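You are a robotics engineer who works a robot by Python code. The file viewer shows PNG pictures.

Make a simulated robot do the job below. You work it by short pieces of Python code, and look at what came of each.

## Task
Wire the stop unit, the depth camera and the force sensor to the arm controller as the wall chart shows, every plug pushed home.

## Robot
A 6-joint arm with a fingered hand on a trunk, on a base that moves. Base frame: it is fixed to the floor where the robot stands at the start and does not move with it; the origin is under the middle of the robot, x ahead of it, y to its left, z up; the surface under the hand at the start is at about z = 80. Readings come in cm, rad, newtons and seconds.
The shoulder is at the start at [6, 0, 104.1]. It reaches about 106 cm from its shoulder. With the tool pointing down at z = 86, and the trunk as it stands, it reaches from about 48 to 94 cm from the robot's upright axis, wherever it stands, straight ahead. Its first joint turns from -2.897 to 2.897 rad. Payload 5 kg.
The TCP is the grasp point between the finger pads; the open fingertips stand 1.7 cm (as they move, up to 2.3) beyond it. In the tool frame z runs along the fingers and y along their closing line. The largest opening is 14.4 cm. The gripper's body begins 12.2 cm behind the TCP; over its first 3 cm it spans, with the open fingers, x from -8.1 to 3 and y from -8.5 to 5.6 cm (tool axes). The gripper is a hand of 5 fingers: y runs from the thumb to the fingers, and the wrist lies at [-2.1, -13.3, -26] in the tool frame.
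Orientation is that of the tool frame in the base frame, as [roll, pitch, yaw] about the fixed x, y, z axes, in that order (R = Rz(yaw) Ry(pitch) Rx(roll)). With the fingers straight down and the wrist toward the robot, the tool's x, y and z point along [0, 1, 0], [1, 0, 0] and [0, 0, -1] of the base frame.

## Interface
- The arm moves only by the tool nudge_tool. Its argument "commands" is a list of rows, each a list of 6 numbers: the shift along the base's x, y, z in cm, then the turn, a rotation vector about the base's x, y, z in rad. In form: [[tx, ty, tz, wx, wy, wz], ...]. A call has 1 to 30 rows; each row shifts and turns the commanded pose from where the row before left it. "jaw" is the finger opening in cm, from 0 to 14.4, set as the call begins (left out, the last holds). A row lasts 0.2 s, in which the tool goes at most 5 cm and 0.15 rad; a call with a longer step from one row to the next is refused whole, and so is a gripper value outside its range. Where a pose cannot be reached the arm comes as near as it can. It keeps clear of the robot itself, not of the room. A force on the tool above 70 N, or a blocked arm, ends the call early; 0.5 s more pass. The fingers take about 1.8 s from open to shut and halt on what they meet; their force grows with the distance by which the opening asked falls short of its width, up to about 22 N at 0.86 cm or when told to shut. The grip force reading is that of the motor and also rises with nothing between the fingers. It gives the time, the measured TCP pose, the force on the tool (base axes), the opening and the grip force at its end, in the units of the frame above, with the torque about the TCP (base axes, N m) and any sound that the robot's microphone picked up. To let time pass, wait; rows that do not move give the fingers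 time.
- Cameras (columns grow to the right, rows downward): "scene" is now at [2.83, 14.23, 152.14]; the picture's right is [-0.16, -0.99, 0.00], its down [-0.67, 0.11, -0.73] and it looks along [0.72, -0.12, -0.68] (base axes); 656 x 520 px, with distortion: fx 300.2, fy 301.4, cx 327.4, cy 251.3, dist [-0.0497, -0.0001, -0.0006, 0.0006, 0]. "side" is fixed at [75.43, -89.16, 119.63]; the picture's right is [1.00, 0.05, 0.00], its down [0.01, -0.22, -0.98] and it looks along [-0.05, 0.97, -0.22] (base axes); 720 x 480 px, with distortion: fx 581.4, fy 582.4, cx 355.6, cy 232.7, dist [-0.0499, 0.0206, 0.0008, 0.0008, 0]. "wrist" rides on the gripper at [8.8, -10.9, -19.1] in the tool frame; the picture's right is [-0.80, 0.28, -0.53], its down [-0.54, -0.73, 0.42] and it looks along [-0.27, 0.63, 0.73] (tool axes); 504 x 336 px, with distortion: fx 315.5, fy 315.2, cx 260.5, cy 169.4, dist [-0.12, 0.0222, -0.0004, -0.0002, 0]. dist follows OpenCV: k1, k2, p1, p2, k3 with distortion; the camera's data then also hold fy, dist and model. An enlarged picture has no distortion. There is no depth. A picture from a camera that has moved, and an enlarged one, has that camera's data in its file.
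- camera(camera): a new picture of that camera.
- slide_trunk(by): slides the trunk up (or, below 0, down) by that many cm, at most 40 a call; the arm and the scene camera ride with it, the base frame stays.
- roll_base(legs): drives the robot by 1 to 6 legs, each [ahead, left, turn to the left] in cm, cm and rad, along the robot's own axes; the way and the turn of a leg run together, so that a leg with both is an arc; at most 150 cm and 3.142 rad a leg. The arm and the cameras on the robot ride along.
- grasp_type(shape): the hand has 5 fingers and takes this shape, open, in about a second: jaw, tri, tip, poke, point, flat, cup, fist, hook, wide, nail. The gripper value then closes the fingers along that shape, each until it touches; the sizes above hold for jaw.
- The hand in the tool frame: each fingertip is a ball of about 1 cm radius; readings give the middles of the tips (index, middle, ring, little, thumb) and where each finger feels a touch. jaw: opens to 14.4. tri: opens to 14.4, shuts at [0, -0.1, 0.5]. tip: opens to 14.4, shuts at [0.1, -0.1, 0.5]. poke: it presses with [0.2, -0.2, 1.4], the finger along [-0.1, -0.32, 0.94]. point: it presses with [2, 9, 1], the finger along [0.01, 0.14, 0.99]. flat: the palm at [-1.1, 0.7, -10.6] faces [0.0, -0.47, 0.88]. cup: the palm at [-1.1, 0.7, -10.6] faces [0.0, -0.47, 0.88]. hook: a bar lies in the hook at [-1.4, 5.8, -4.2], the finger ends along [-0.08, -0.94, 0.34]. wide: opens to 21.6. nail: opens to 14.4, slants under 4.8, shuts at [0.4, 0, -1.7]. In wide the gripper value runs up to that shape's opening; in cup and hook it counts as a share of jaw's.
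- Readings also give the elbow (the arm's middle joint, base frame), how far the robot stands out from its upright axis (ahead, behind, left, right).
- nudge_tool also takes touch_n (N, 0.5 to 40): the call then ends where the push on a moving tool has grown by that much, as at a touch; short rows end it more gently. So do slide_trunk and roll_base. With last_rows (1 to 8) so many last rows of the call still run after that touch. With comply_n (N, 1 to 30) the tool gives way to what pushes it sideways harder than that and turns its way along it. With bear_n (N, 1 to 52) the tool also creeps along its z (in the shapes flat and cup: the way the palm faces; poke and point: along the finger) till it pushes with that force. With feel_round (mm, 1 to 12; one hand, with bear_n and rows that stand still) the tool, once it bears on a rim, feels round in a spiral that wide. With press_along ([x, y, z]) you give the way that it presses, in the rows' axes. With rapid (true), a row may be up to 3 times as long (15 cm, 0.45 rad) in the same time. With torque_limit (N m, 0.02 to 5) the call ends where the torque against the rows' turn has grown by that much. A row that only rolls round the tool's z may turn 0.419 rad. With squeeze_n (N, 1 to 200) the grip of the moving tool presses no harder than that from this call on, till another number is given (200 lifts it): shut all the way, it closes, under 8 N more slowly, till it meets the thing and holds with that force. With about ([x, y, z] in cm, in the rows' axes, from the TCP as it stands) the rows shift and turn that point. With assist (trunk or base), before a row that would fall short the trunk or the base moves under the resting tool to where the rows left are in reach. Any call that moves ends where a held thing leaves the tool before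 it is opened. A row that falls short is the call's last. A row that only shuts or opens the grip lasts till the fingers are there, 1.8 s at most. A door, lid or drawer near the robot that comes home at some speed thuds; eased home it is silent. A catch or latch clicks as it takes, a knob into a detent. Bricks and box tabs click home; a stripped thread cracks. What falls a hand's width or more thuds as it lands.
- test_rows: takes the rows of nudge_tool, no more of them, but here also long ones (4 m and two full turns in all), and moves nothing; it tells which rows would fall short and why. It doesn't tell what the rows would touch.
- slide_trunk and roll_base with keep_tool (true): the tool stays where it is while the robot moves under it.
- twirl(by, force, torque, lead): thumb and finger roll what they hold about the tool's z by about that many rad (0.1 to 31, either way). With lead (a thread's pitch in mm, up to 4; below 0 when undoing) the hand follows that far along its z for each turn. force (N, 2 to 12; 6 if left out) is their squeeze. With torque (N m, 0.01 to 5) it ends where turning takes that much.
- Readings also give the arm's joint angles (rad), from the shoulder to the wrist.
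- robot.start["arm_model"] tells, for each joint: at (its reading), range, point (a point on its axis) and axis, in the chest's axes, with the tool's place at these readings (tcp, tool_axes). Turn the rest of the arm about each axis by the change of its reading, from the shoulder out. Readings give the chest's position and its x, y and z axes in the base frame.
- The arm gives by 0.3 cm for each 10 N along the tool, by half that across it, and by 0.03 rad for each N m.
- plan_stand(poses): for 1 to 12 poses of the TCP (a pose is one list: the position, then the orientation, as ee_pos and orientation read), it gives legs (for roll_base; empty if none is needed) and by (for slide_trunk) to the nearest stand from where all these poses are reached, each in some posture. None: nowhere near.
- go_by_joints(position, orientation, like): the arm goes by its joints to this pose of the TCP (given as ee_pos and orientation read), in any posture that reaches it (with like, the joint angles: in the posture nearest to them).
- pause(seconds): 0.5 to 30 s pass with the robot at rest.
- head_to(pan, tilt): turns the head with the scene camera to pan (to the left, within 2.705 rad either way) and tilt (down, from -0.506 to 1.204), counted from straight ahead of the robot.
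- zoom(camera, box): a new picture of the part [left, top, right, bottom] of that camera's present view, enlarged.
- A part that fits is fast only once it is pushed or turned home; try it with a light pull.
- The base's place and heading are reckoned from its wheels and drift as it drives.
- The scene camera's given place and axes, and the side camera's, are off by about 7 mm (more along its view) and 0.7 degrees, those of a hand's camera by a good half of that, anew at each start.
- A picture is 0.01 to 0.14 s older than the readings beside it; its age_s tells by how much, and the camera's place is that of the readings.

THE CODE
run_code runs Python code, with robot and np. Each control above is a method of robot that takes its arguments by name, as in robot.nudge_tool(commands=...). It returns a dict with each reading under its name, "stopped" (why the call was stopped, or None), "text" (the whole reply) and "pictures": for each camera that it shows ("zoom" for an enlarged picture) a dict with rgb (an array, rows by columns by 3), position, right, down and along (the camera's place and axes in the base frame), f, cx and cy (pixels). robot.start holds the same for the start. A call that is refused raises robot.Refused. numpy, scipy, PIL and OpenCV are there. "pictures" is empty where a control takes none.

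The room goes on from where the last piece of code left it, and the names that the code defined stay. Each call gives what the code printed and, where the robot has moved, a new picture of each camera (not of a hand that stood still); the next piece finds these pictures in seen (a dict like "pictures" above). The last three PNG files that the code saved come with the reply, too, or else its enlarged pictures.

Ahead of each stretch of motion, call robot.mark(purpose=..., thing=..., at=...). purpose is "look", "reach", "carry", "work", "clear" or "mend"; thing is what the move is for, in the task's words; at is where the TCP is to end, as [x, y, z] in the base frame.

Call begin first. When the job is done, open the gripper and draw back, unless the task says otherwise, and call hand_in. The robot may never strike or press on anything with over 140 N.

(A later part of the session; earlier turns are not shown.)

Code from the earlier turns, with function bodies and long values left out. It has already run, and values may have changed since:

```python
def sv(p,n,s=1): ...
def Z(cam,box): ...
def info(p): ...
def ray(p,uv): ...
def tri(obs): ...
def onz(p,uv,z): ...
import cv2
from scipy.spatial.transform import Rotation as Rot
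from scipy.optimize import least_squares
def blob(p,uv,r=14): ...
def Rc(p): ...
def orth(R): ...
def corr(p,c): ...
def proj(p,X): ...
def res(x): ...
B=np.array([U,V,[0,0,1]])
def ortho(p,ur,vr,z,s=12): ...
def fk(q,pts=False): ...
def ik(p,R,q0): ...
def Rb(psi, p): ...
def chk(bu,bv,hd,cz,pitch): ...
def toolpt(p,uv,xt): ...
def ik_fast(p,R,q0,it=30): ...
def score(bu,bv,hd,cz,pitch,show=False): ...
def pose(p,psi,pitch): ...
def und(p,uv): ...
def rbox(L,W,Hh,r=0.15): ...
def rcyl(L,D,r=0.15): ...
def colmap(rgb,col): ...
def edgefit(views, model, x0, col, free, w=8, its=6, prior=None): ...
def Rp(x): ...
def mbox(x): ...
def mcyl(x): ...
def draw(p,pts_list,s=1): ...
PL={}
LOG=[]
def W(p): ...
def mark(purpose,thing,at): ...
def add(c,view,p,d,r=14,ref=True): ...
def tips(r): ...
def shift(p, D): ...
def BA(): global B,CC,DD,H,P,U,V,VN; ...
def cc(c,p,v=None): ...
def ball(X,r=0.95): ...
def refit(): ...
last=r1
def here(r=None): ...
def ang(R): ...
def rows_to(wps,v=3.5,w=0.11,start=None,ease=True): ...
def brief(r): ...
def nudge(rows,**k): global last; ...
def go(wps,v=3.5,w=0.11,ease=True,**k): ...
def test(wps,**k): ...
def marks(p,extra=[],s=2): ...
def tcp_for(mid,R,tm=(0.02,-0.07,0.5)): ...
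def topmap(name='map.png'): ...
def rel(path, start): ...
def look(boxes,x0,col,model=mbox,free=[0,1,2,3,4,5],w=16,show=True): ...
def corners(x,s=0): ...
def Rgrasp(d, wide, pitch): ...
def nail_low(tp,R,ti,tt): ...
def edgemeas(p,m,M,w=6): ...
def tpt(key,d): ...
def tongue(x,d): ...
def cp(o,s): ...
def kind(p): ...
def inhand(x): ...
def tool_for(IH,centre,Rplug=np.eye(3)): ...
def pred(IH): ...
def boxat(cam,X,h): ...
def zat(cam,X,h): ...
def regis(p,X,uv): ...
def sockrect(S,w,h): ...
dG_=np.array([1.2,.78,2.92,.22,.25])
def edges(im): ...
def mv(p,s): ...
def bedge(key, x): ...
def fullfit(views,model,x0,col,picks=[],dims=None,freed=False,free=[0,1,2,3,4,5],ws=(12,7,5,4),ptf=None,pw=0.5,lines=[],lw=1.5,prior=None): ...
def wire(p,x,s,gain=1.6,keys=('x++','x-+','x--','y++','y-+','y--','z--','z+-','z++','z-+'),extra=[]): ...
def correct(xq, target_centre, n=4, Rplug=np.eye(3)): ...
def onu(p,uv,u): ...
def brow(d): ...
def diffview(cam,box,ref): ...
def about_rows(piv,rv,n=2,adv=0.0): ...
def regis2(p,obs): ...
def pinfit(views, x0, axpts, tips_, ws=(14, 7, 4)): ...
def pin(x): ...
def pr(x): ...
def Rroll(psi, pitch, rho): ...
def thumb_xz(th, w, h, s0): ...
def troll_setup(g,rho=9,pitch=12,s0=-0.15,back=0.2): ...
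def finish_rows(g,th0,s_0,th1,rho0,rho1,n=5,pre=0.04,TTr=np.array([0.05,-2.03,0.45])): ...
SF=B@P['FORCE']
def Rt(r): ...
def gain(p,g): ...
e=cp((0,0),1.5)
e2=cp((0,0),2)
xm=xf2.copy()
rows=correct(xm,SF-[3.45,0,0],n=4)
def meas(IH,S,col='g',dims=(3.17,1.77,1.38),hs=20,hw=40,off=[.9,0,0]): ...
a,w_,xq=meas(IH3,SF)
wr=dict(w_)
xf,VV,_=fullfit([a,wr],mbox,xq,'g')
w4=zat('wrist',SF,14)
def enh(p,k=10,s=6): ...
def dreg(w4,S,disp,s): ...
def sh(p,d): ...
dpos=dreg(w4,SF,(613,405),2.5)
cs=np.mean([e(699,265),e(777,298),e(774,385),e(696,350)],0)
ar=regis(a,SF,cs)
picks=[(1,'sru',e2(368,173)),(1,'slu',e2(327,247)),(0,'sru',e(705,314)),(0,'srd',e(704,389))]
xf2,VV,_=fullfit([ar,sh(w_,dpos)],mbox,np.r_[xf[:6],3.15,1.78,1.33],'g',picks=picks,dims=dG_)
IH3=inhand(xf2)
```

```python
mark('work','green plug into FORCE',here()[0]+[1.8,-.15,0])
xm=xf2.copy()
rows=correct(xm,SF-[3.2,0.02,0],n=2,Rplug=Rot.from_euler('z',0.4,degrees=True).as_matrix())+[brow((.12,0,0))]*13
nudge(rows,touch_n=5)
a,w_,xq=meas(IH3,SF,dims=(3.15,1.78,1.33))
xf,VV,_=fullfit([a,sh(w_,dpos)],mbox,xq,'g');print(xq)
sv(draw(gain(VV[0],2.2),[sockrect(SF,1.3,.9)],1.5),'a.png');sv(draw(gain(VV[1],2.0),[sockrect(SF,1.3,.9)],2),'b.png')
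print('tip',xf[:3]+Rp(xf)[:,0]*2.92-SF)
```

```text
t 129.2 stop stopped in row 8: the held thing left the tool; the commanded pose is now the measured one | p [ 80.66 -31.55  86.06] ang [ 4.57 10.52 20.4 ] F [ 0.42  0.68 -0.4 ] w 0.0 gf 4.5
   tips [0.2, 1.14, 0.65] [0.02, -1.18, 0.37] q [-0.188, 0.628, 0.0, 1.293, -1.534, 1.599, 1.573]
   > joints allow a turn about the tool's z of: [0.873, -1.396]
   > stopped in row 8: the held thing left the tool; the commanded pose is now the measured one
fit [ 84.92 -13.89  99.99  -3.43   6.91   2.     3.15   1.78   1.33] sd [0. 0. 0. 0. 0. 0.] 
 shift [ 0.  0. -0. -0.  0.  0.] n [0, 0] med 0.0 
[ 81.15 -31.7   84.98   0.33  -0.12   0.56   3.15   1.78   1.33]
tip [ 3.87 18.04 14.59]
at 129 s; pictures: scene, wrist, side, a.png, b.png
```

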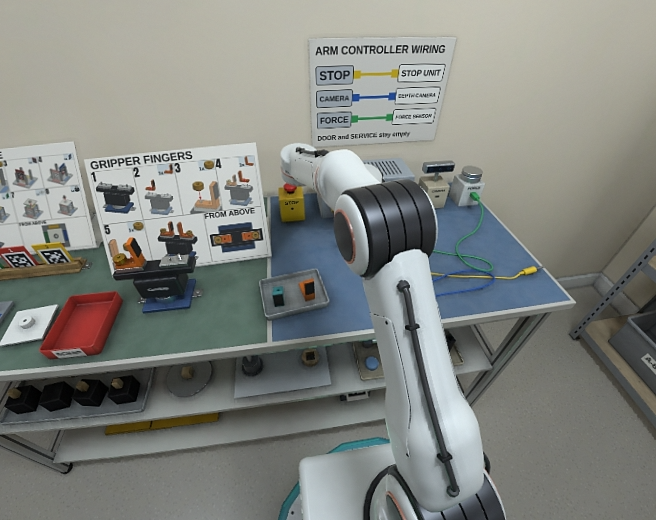

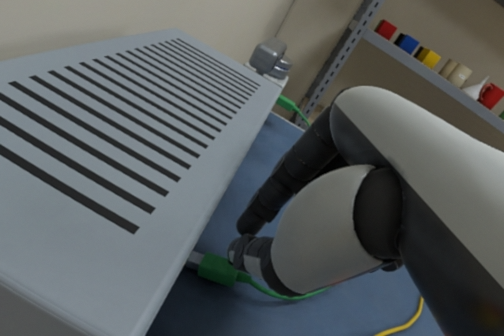

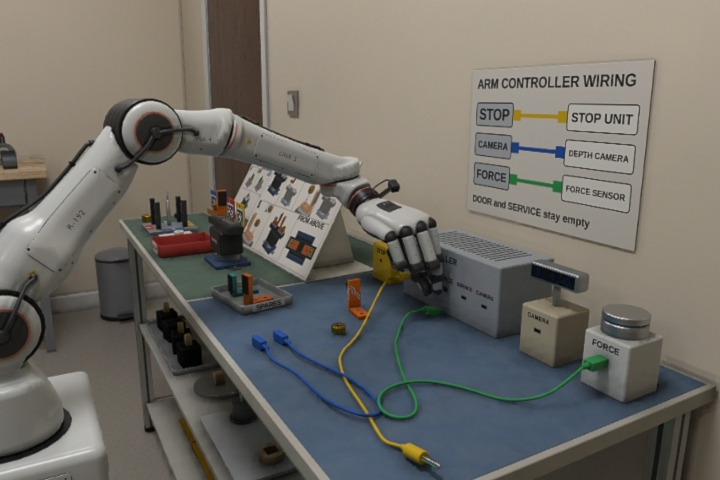

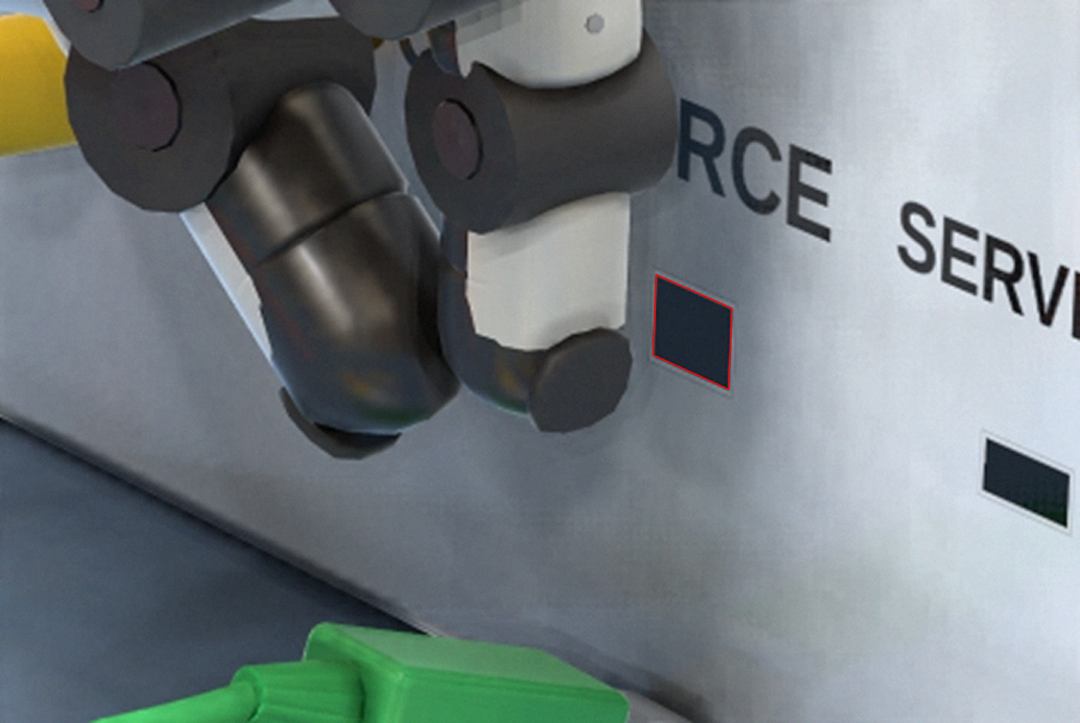

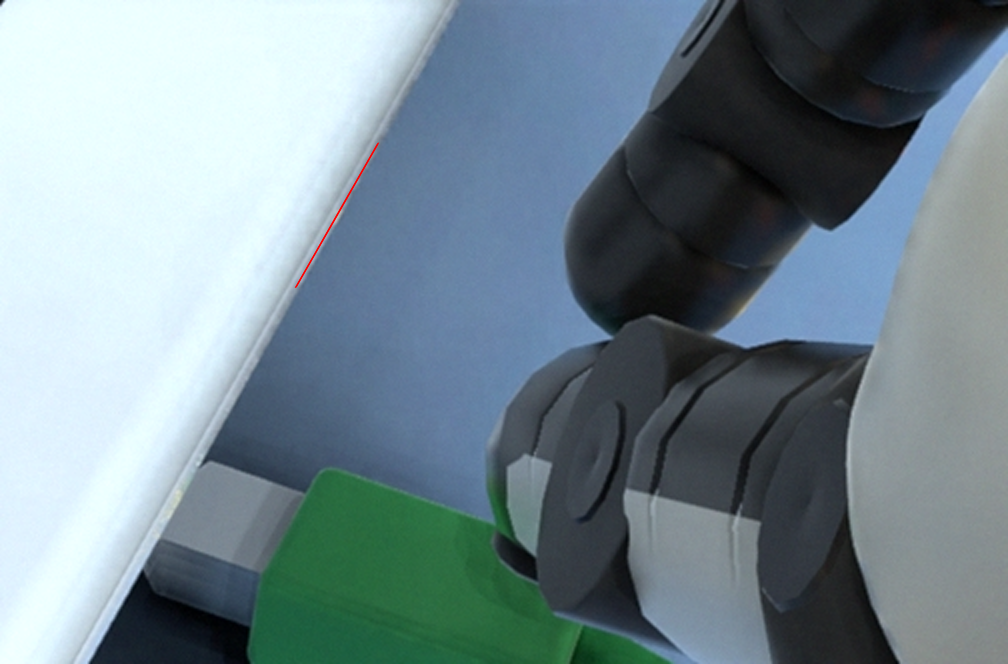

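```python
print(last['text'][-600:])
print(set(l['shape'] for l in LOG if 'shape' in l))
for k,v in PL.items(): print(k,np.round(v,2))
c=np.array([81.2,-31.5,80.75])
a=zat('side',c,22);w_=zat('wrist',c,40)
x0=np.array([81.05,-31.5,80.75,0,0,12,3.15,1.78,1.33])
sv(wire(a,x0,1.5,2.0,extra=[tongue(x0,dG_)]),'a.png');sv(wire(sh(w_,dpos),x0,2,2.0,extra=[tongue(x0,dG_)]),'b.png')
```

```text
6.65], [-3.54, -0.96, -7.95], [-5.23, -1.08, -8.79], [0.02, -1.18, 0.37]]
joint angles: [-0.188, 0.628, 0.0, 1.293, -1.534, 1.599, 1.573]
elbow: [37.61, 1.8, 115.62]
joints allow a turn about the tool's z of: [0.873, -1.396]
trunk travel left (down, up): [-30.1, 28.9]
robot x, y, heading: [14.91, -17.94, 0.553]
stands out: [82.2, 31.9, 31.9, 31.9]
chest position: [15.06, -17.61, 89.17]
chest axes: [[0.8472, 0.5312, -0.0015], [-0.5312, 0.8472, -0.0006], [0.001, 0.0013, 1.0]]
head pan, tilt: [-0.159, 0.75]
stopped in row 8: the held thing left the tool; the commanded pose is now the measured one
{'tip'}
G1 [ 57.46 -22.05  80.97   0.16   0.2   91.73   3.16   1.37   1.75]
G2 [ 53.45 -22.19  80.97  -0.27   0.36  91.38   3.17   1.38   1.76]
B1 [ 51.04 -29.62  80.98  -0.8    0.03  94.29   3.14   1.18   1.75]
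B2 [ 47.08 -30.02  80.98   0.2    0.05  95.18   3.13   1.16   1.75]
YA [ 75.83 -34.13  80.86   0.     0.2    6.6    3.25   1.62]
YB [ 76.32 -40.71  80.87   0.     0.13  -0.34   3.25   1.62]
at 129 s; pictures: a.png, b.png
```

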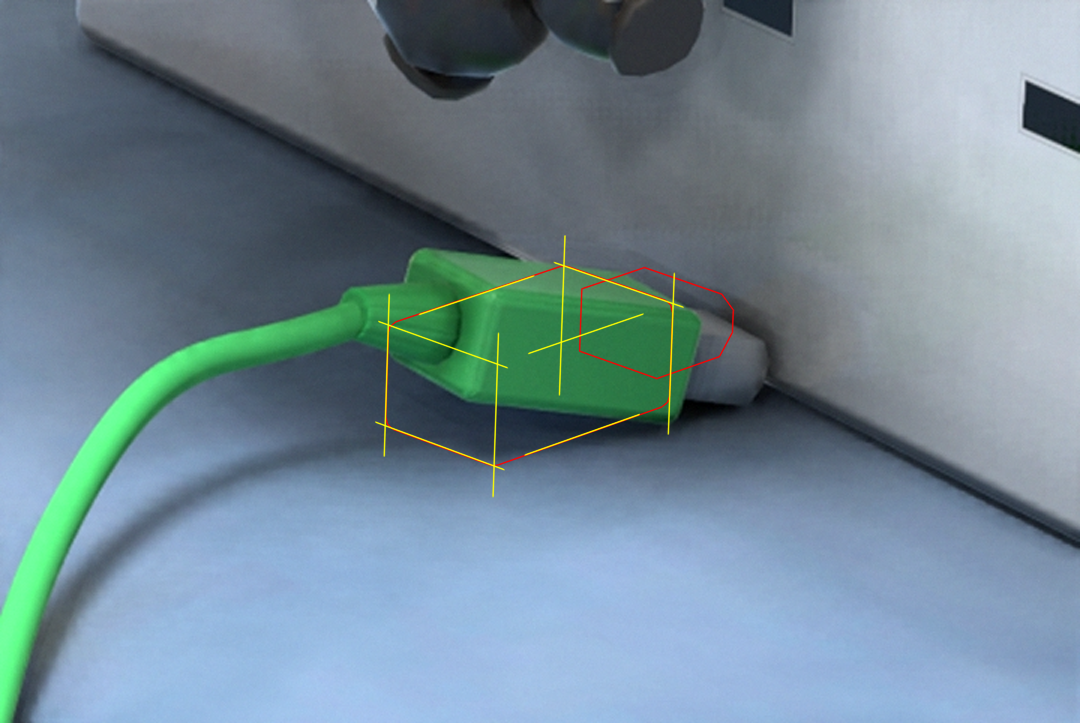

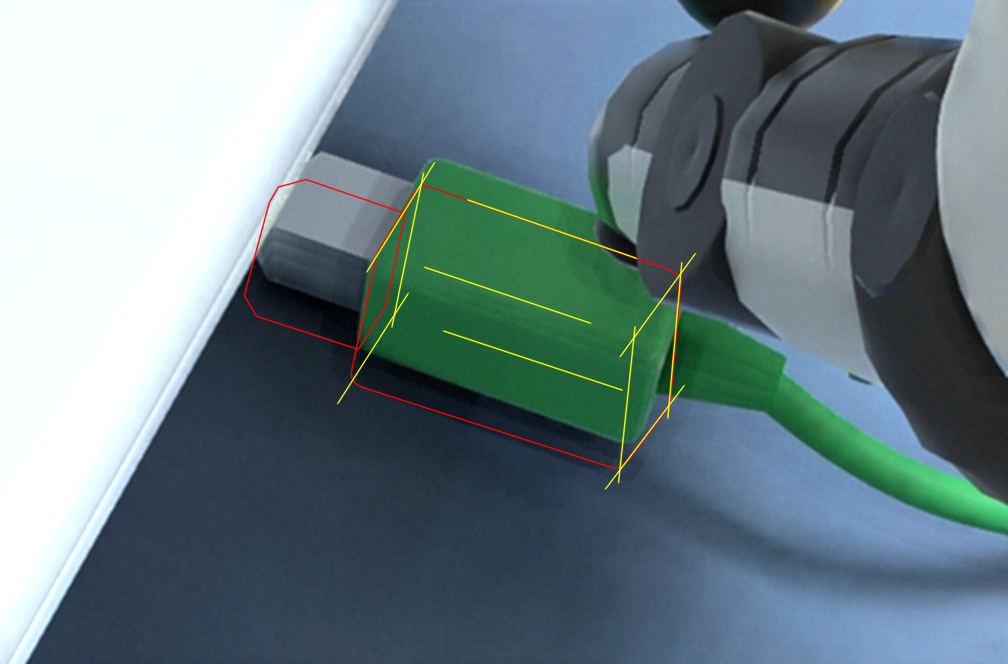

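```python
x0=np.array([81.1,-31.65,81.05,0,13,0,3.15,1.78,1.33])
xg,VV,_=fullfit([a,sh(w_,dpos)],mbox,x0,'g',ws=(25,12,7,5,4))
sv(wire(VV[0],xg,1.5,2.0,extra=[tongue(xg,dG_)]),'a.png');sv(wire(VV[1],xg,2,2.0,extra=[tongue(xg,dG_)]),'b.png')
print(corners(xg,1.575),corners(xg,-1.575),xg[:3]+Rp(xg)[:,0]*2.92)
s_=zat('side',np.array([72,-36,82.]),70);sv(gain(s_,1.6),'c.png',1.5)
```

```text
fit [ 81.15 -31.59  81.14  -0.24  15.21  -1.86   3.15   1.78   1.33] sd [0.03 0.06 0.03 0.8  0.5  0.62] 
 shift [-0.03  0.01  0.01 -0.   -0.03 -0.05] n [66, 62] med 0.19 
[[ 82.46 -32.53  80.09]
 [ 82.81 -32.53  81.37]
 [ 82.52 -30.75  80.08]
 [ 82.87 -30.76  81.36]] [[ 79.43 -32.43  80.91]
 [ 79.77 -32.44  82.2 ]
 [ 79.48 -30.65  80.91]
 [ 79.83 -30.66  82.19]] [ 83.96 -31.68  80.37]
at 129 s; pictures: a.png, b.png, c.png
```

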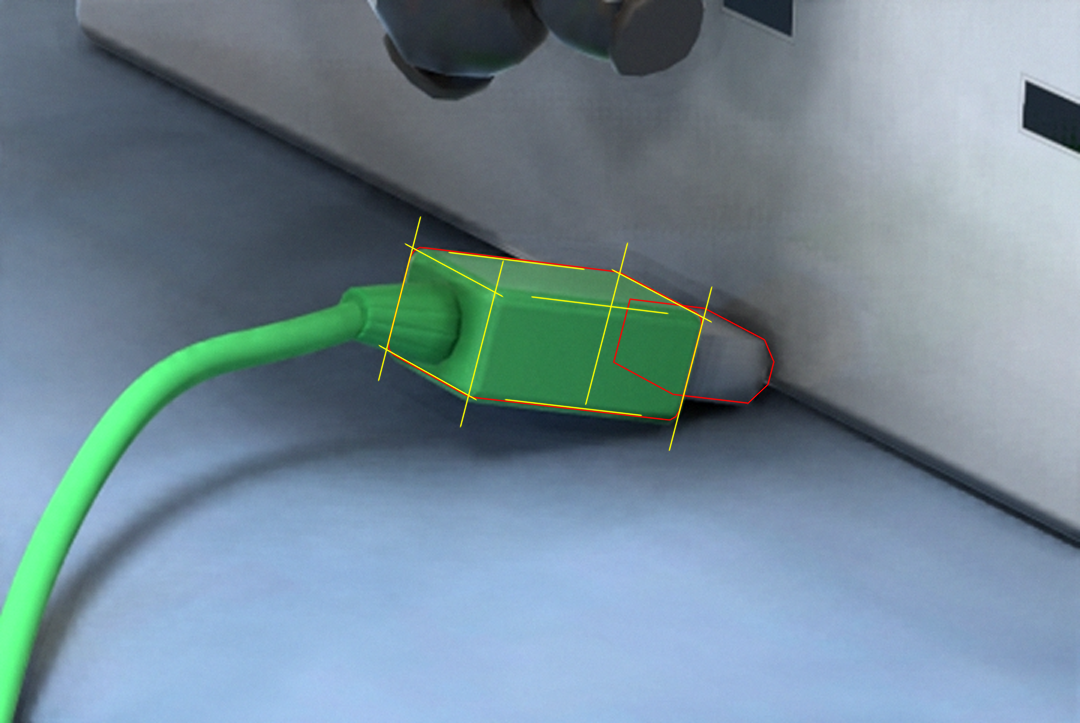

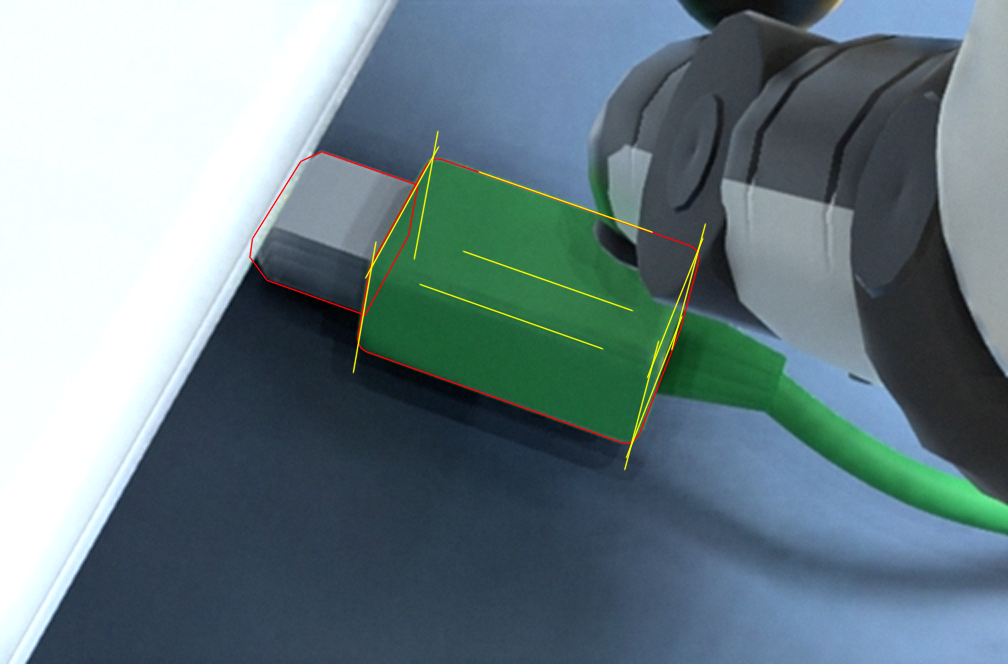

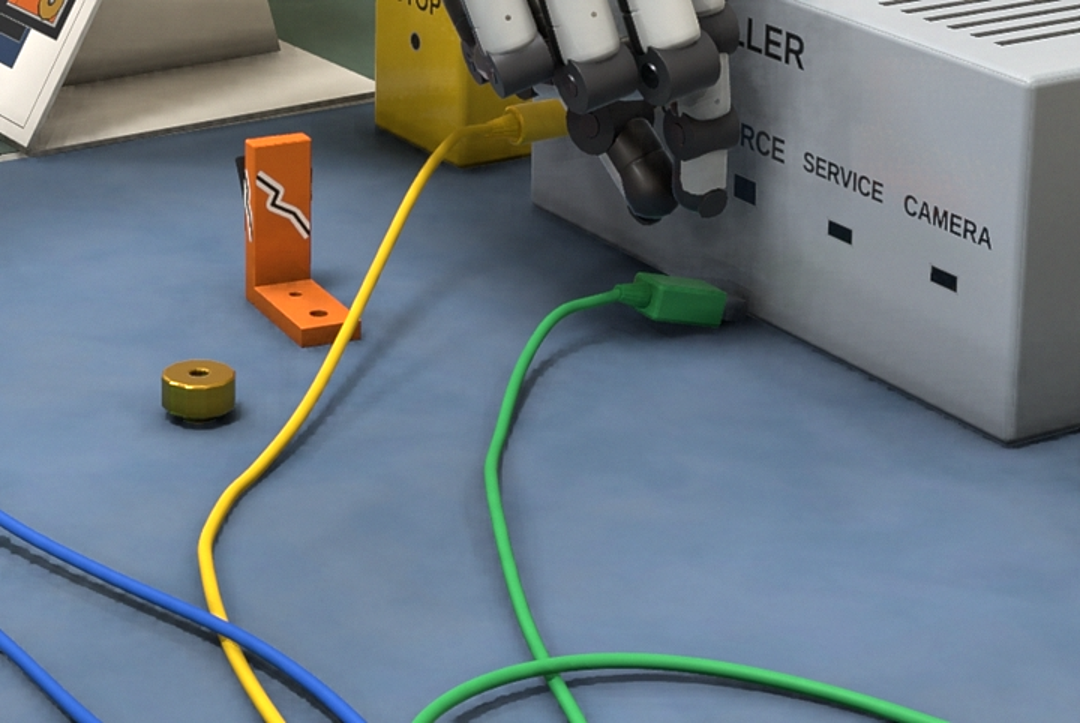

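```python
Rg=Rroll(-1,8,-2)
mid=xg[:3]-0.5*Rp(xg)[:,0];mid[2]=81.42
pg=tcp_for(mid,Rg);print(pg,ang(Rg))
for nm,q in dict(cam=[8.8,-10.9,-19.1],b1=[3.4,0,-10],b3=[3,5.6,-12.2]).items(): print(nm,pg+Rg@np.array(q))
mark('mend','green plug for FORCE',pg)
wps=[(pg+[-.1,0,3.0],Rg),(pg,Rg)]
test(wps)
go(wps,v=0.9,w=0.10,jaw=2.9,touch_n=4)
print(tips(last)@B.T)
a=zat('side',c,22);w_=zat('wrist',c,40)
sv(draw(gain(a,2.0),[ball(tips(last)[i],rr) for i,rr in((0,.95),(4,1.0))]+[mbox(xg)],1.5),'a.png');sv(draw(gain(w_,2.0),[mbox(xg)],2),'b.png')
```

```text
[ 80.57 -31.63  81.91] [-1.  8.  2.]
cam [ 86.83 -20.14 101.66]
b1 [ 82.56 -31.3   92.28]
b3 [ 81.76 -36.81  94.6 ]
every row is in reach
fingertips at the last pose, as now bent (base frame): [[85.9, 14.9, 81.3], [82.9, 15.3, 88.3], [80.6, 14.5, 89.2], [79.0, 13.7, 89.8], [84.6, 16.8, 81.4]]
t 131.7 stop None | p [ 80.79 -31.78  81.9 ] ang [-0.94  7.8   2.02] F [ 0.42  0.68 -0.2 ] w 2.79 gf 0.1
   tips [-0.01, 2.31, 0.45] [0.03, -2.51, 0.44] q [-0.084, 0.684, 0.0, 1.155, -1.182, 1.573, 1.443]
   > touch: [-, -, -, -, [-0.8, -2.78, 1.7]]
   > joints allow a turn about the tool's z of: [0.524, -1.222]
[[ 80.8  -34.11  81.53]
 [ 78.66 -30.96  88.3 ]
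 [ 76.22 -30.49  89.26]
 [ 74.49 -30.25  89.75]
 [ 80.92 -29.29  81.38]]
at 132 s; pictures: scene, wrist, side, a.png, b.png
```

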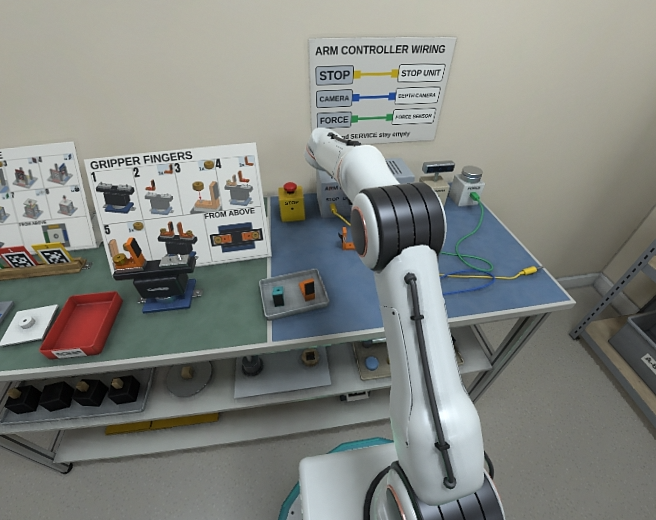

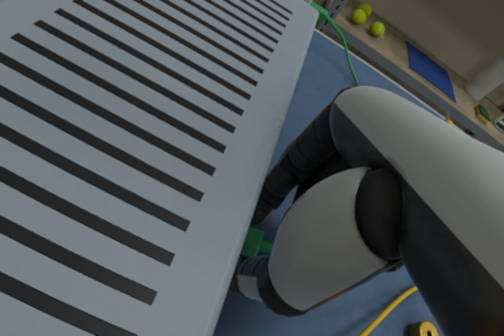

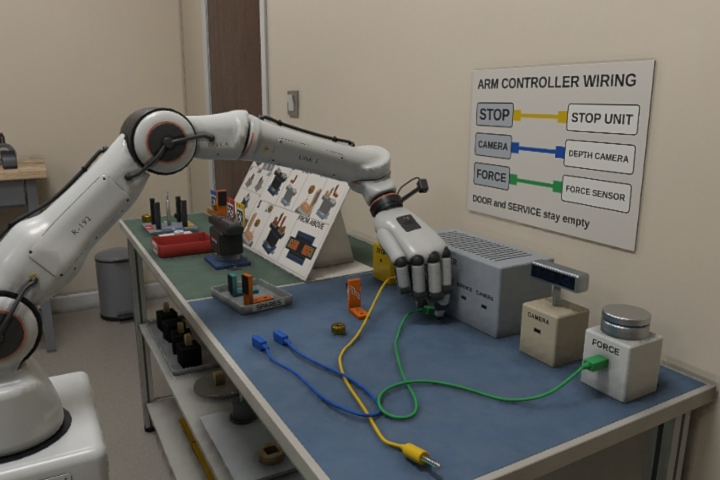

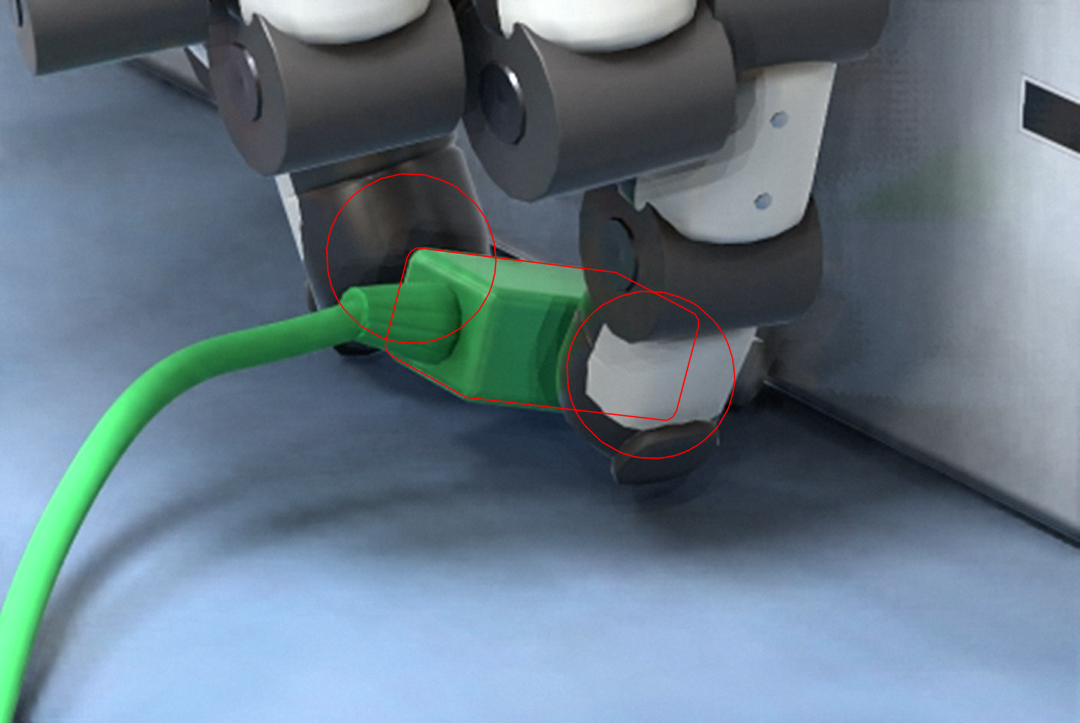

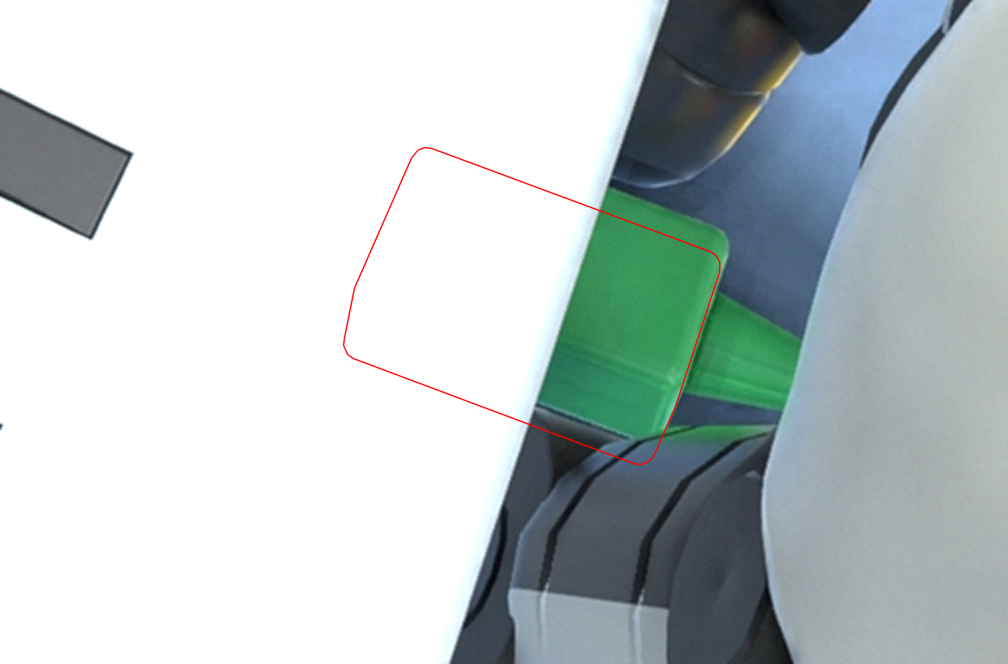

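```python
nudge([[0]*6]*3,jaw=0,squeeze_n=200)
T=tips(last)@B.T
for i in (0,4): print('tip in plug frame',Rp(xg).T@(T[i]-xg[:3]))
if last['gripper_width']>1.2:
    IH=inhand(xg);IH=(np.array([IH[0][0],-0.07,IH[0][2]]),IH[1])
    pp,Rq=tool_for(IH,SF-[2.92+1.5,0,0]);print(pp,ang(Rq))
    p_,R_=here()
    mark('carry','green plug to FORCE',pp)
    go([(p_+[-.7,0,.8],R_),(pp,Rq)],v=1.0,w=0.06)
    a,w_,xq=meas(IH,SF,dims=(3.15,1.78,1.33),hs=22,hw=46,off=[1.5,0,0])
    xf,VV,_=fullfit([a,w_],mbox,xq,'g',ws=(20,12,7,5,4));print(xq)
    sv(draw(gain(VV[0],2.2),[mbox(xf),tongue(xf,dG_),sockrect(SF,1.3,.9)],1.5),'a.png');sv(draw(gain(VV[1],1.7),[mbox(xf),tongue(xf,dG_),sockrect(SF,1.3,.9)],2),'b.png')
    print('tip',xf[:3]+Rp(xf)[:,0]*2.92-SF);IH3=inhand(xf)
```

```text
t 133.6 stop None | p [ 80.78 -31.79  81.9 ] ang [-0.94  7.8   2.02] F [-0.84 -0.77  1.  ] w 1.26 gf 22.2
   tips [0.2, 1.52, 0.57] [-0.04, -1.54, 0.41] q [-0.084, 0.684, 0.0, 1.155, -1.183, 1.574, 1.443]
   > mean force: [-0.44, -0.66, 0.21]
   > touch: [[0.22, 0.99, 0.51], -, -, -, [0.01, -0.8, 0.42]]
   > joints allow a turn about the tool's z of: [0.524, -1.222]
tip in plug frame [-0.14 -1.74  0.24]
tip in plug frame [-0.44  1.32  0.19]
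in tool [ 0.26 -0.23  0.8 ] [-178.2   -23.03    0.39]
[ 78.97 -31.89  85.68] [ 0.36 23.02  1.95]
t 135.7 stop None | p [ 78.8  -31.76  85.46] ang [ 0.33 23.28  2.08] F [-1.    0.86  0.1 ] w 1.24 gf 21.7
   tips [0.21, 1.69, 0.61] [0.08, -1.58, 0.34] q [-0.093, 0.412, 0.0, 1.543, -1.197, 1.222, 1.855]
   > touch: [[0.18, 0.97, 0.52], -, -, -, [0.12, -0.77, 0.39]]
   > joints allow a turn about the tool's z of: [2.443, -1.222]
fit [ 79.54 -31.66  85.07  -1.36  -0.18   4.8    3.15   1.78   1.33] sd [0.02 0.03 0.03 0.96 0.94 0.55] 
 shift [ 0.01 -0.    0.04  0.    0.01 -0.07] n [33, 75] med 0.09 
[ 79.36 -31.71  84.83  -0.13  -0.26  -0.02   3.15   1.78   1.33]
tip [-1.5   0.42  0.04]
in tool [ 0.52 -0.11  0.64] [-177.37  -22.86   -4.85]
at 136 s; pictures: scene, wrist, side, a.png, b.png
```

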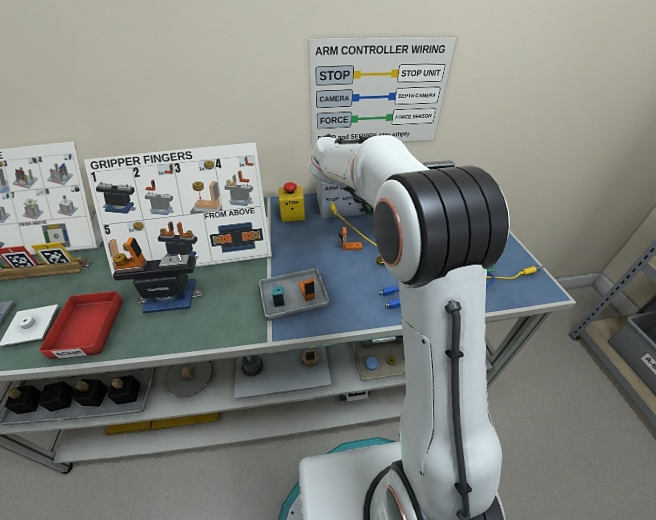

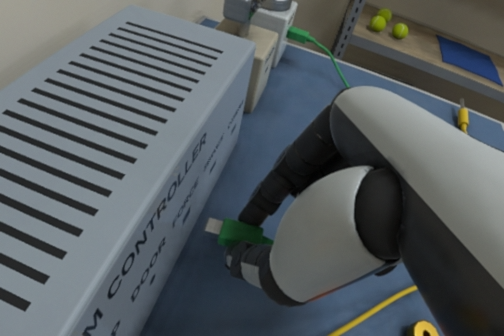

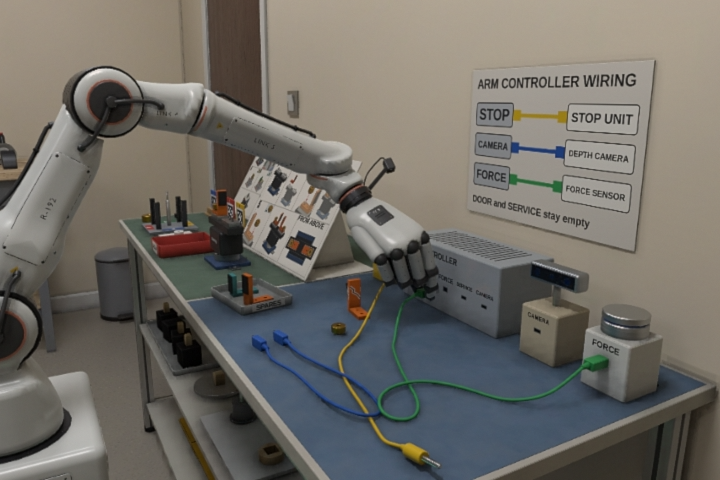

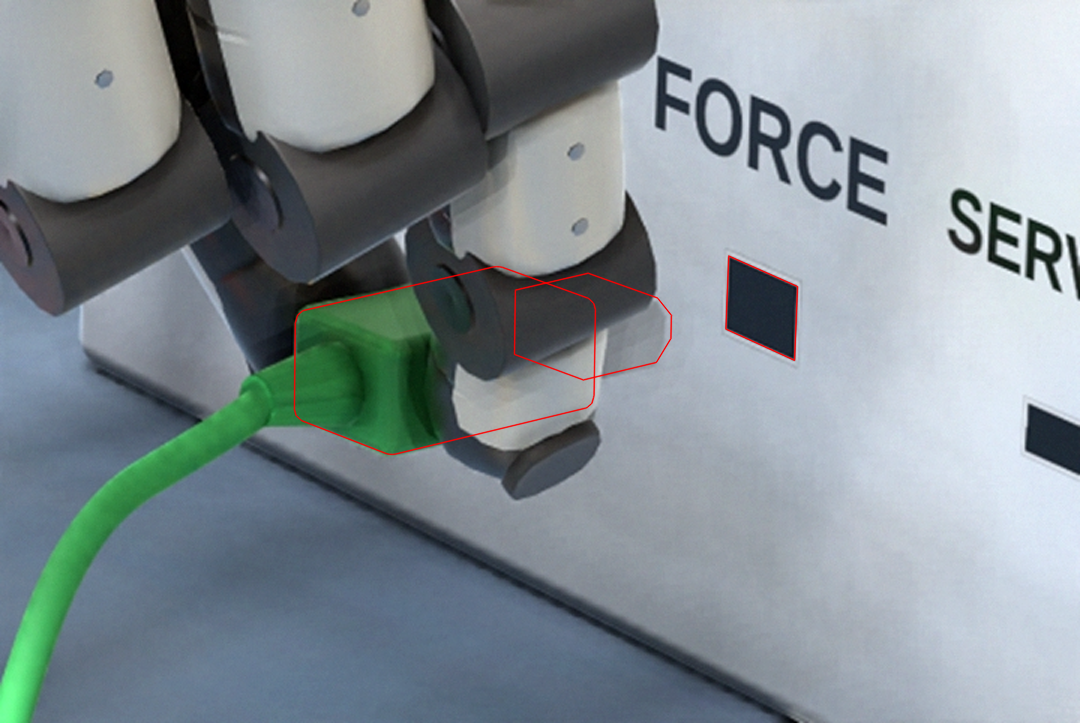

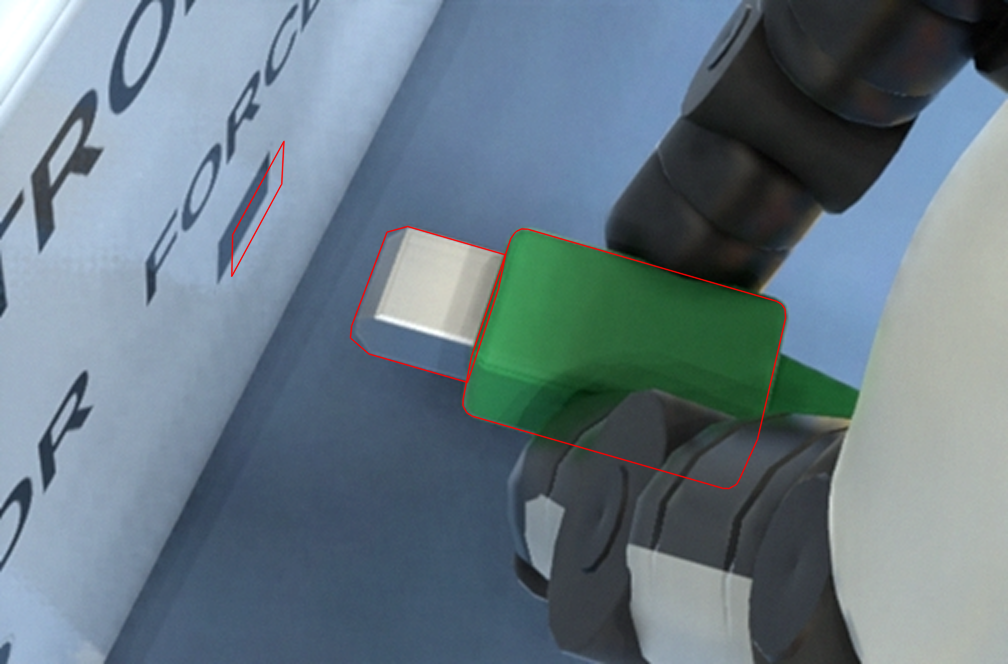

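```python
dpos=dreg(VV[1],SF,(243.3,216.8),2);wr=sh(VV[1],dpos)
picks=[(1,'sru',e2(407,227)),(1,'slu',e2(376,316)),(0,'srd',e(656,362))]
xf2,VV2,_=fullfit([a,wr],mbox,xf,'g',picks=picks,dims=dG_)
print('tip',xf2[:3]+Rp(xf2)[:,0]*2.92-SF);IH3=inhand(xf2)
w5=zat('wrist',SF+[-1,0,0],22);d_=wr['position']-w_['position']
sv(draw(gain(sh(w5,d_),1.7),[tongue(xf2,dG_),sockrect(SF,1.3,.9)],2),'b.png')
a5=zat('side',SF+[-1.6,0,0],12);sv(draw(gain(a5,2.4),[tongue(xf2,dG_),sockrect(SF,1.3,.9)],1.5),'a.png')
```

```text
reg [ 0.15 -0.09]
fit [ 79.43 -31.79  85.13  -0.92  -0.16   4.74   3.15   1.78   1.33] sd [0.02 0.03 0.03 0.84 0.43 0.35] 
 shift [ 0.    0.    0.    0.    0.   -0.01] n [33, 75] med 0.1 
tip [-1.61  0.28  0.09]
in tool [0.45 0.02 0.55] [-176.96  -22.88   -4.78]
at 136 s; pictures: b.png, a.png
```

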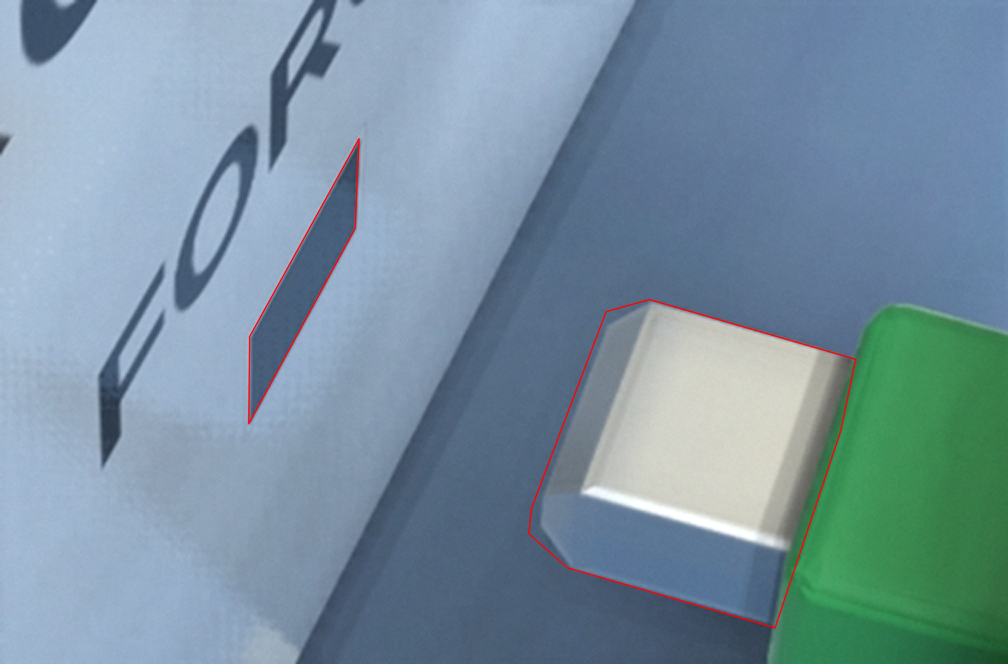

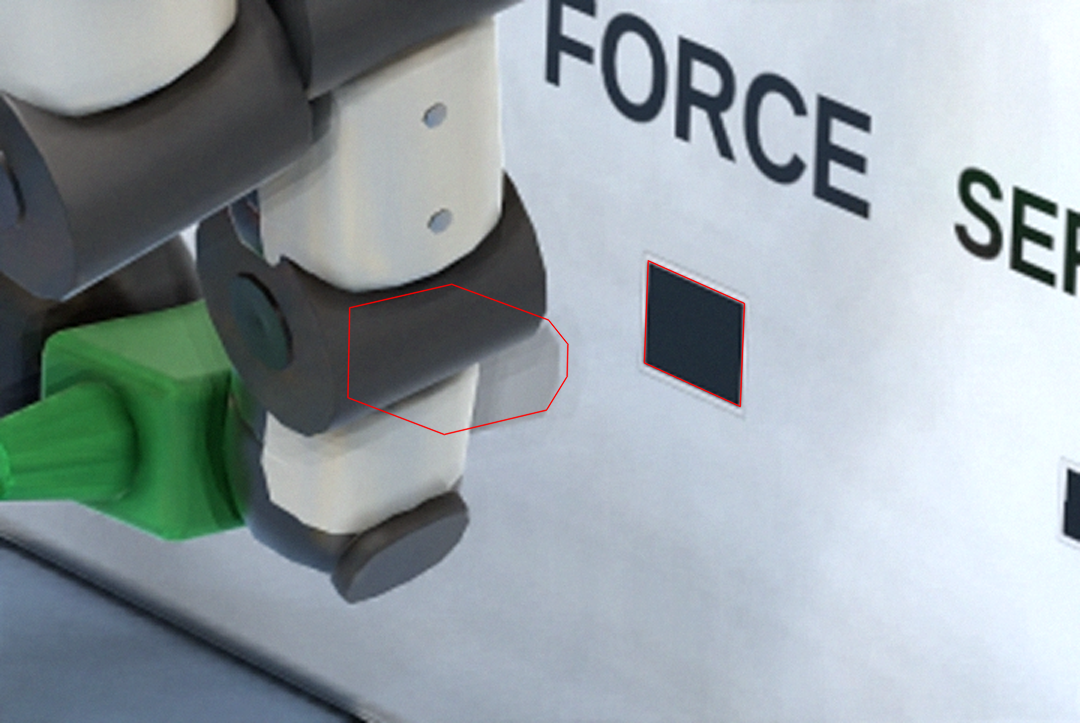

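```python
xm=xf2.copy();xm[2]-=0.03
nudge(correct(xm,SF-[3.35,0,0],n=4,Rplug=Rot.from_euler('z',0.4,degrees=True).as_matrix()))
a,w_,xq=meas(IH3,SF,dims=(3.15,1.78,1.33),hs=20,hw=40,off=[1.2,0,0])
xf,VV,_=fullfit([a,sh(w_,d_)],mbox,xq,'g');print(xq)
sv(draw(gain(VV[0],2.2),[mbox(xf),tongue(xf,dG_),sockrect(SF,1.3,.9)],1.5),'a.png');sv(draw(gain(VV[1],1.7),[mbox(xf),tongue(xf,dG_),sockrect(SF,1.3,.9)],2),'b.png')
print('tip',xf[:3]+Rp(xf)[:,0]*2.92-SF,(proj(VV[1],W(SF))+.5)*2-.5)
```

```text
t 136.6 stop None | p [ 79.98 -31.78  85.6 ] ang [-4.29 22.58  1.14] F [ 0.22 -0.02 -0.3 ] w 1.23 gf 21.9
   tips [0.21, 1.6, 0.62] [0.08, -1.58, 0.34] q [-0.096, 0.482, 0.0, 1.431, -1.192, 1.328, 1.831]
   > touch: [[0.17, 1.04, 0.58], -, -, -, [0.06, -0.85, 0.33]]
   > joints allow a turn about the tool's z of: [1.396, -1.222]
fit [ 80.57 -31.97  85.13   0.16   0.48  -0.97   3.15   1.78   1.33] sd [0.02 0.03 0.03 0.77 0.5  0.33] 
 shift [ 0.01 -0.   -0.29  0.    0.01 -0.01] n [53, 80] med 0.16 
[ 80.59 -31.86  85.26   0.07   0.46   0.1    3.15   1.78   1.33]
tip [-0.46 -0.18  0.06] [272.01 283.96]
at 137 s; pictures: scene, wrist, side, a.png, b.png
```

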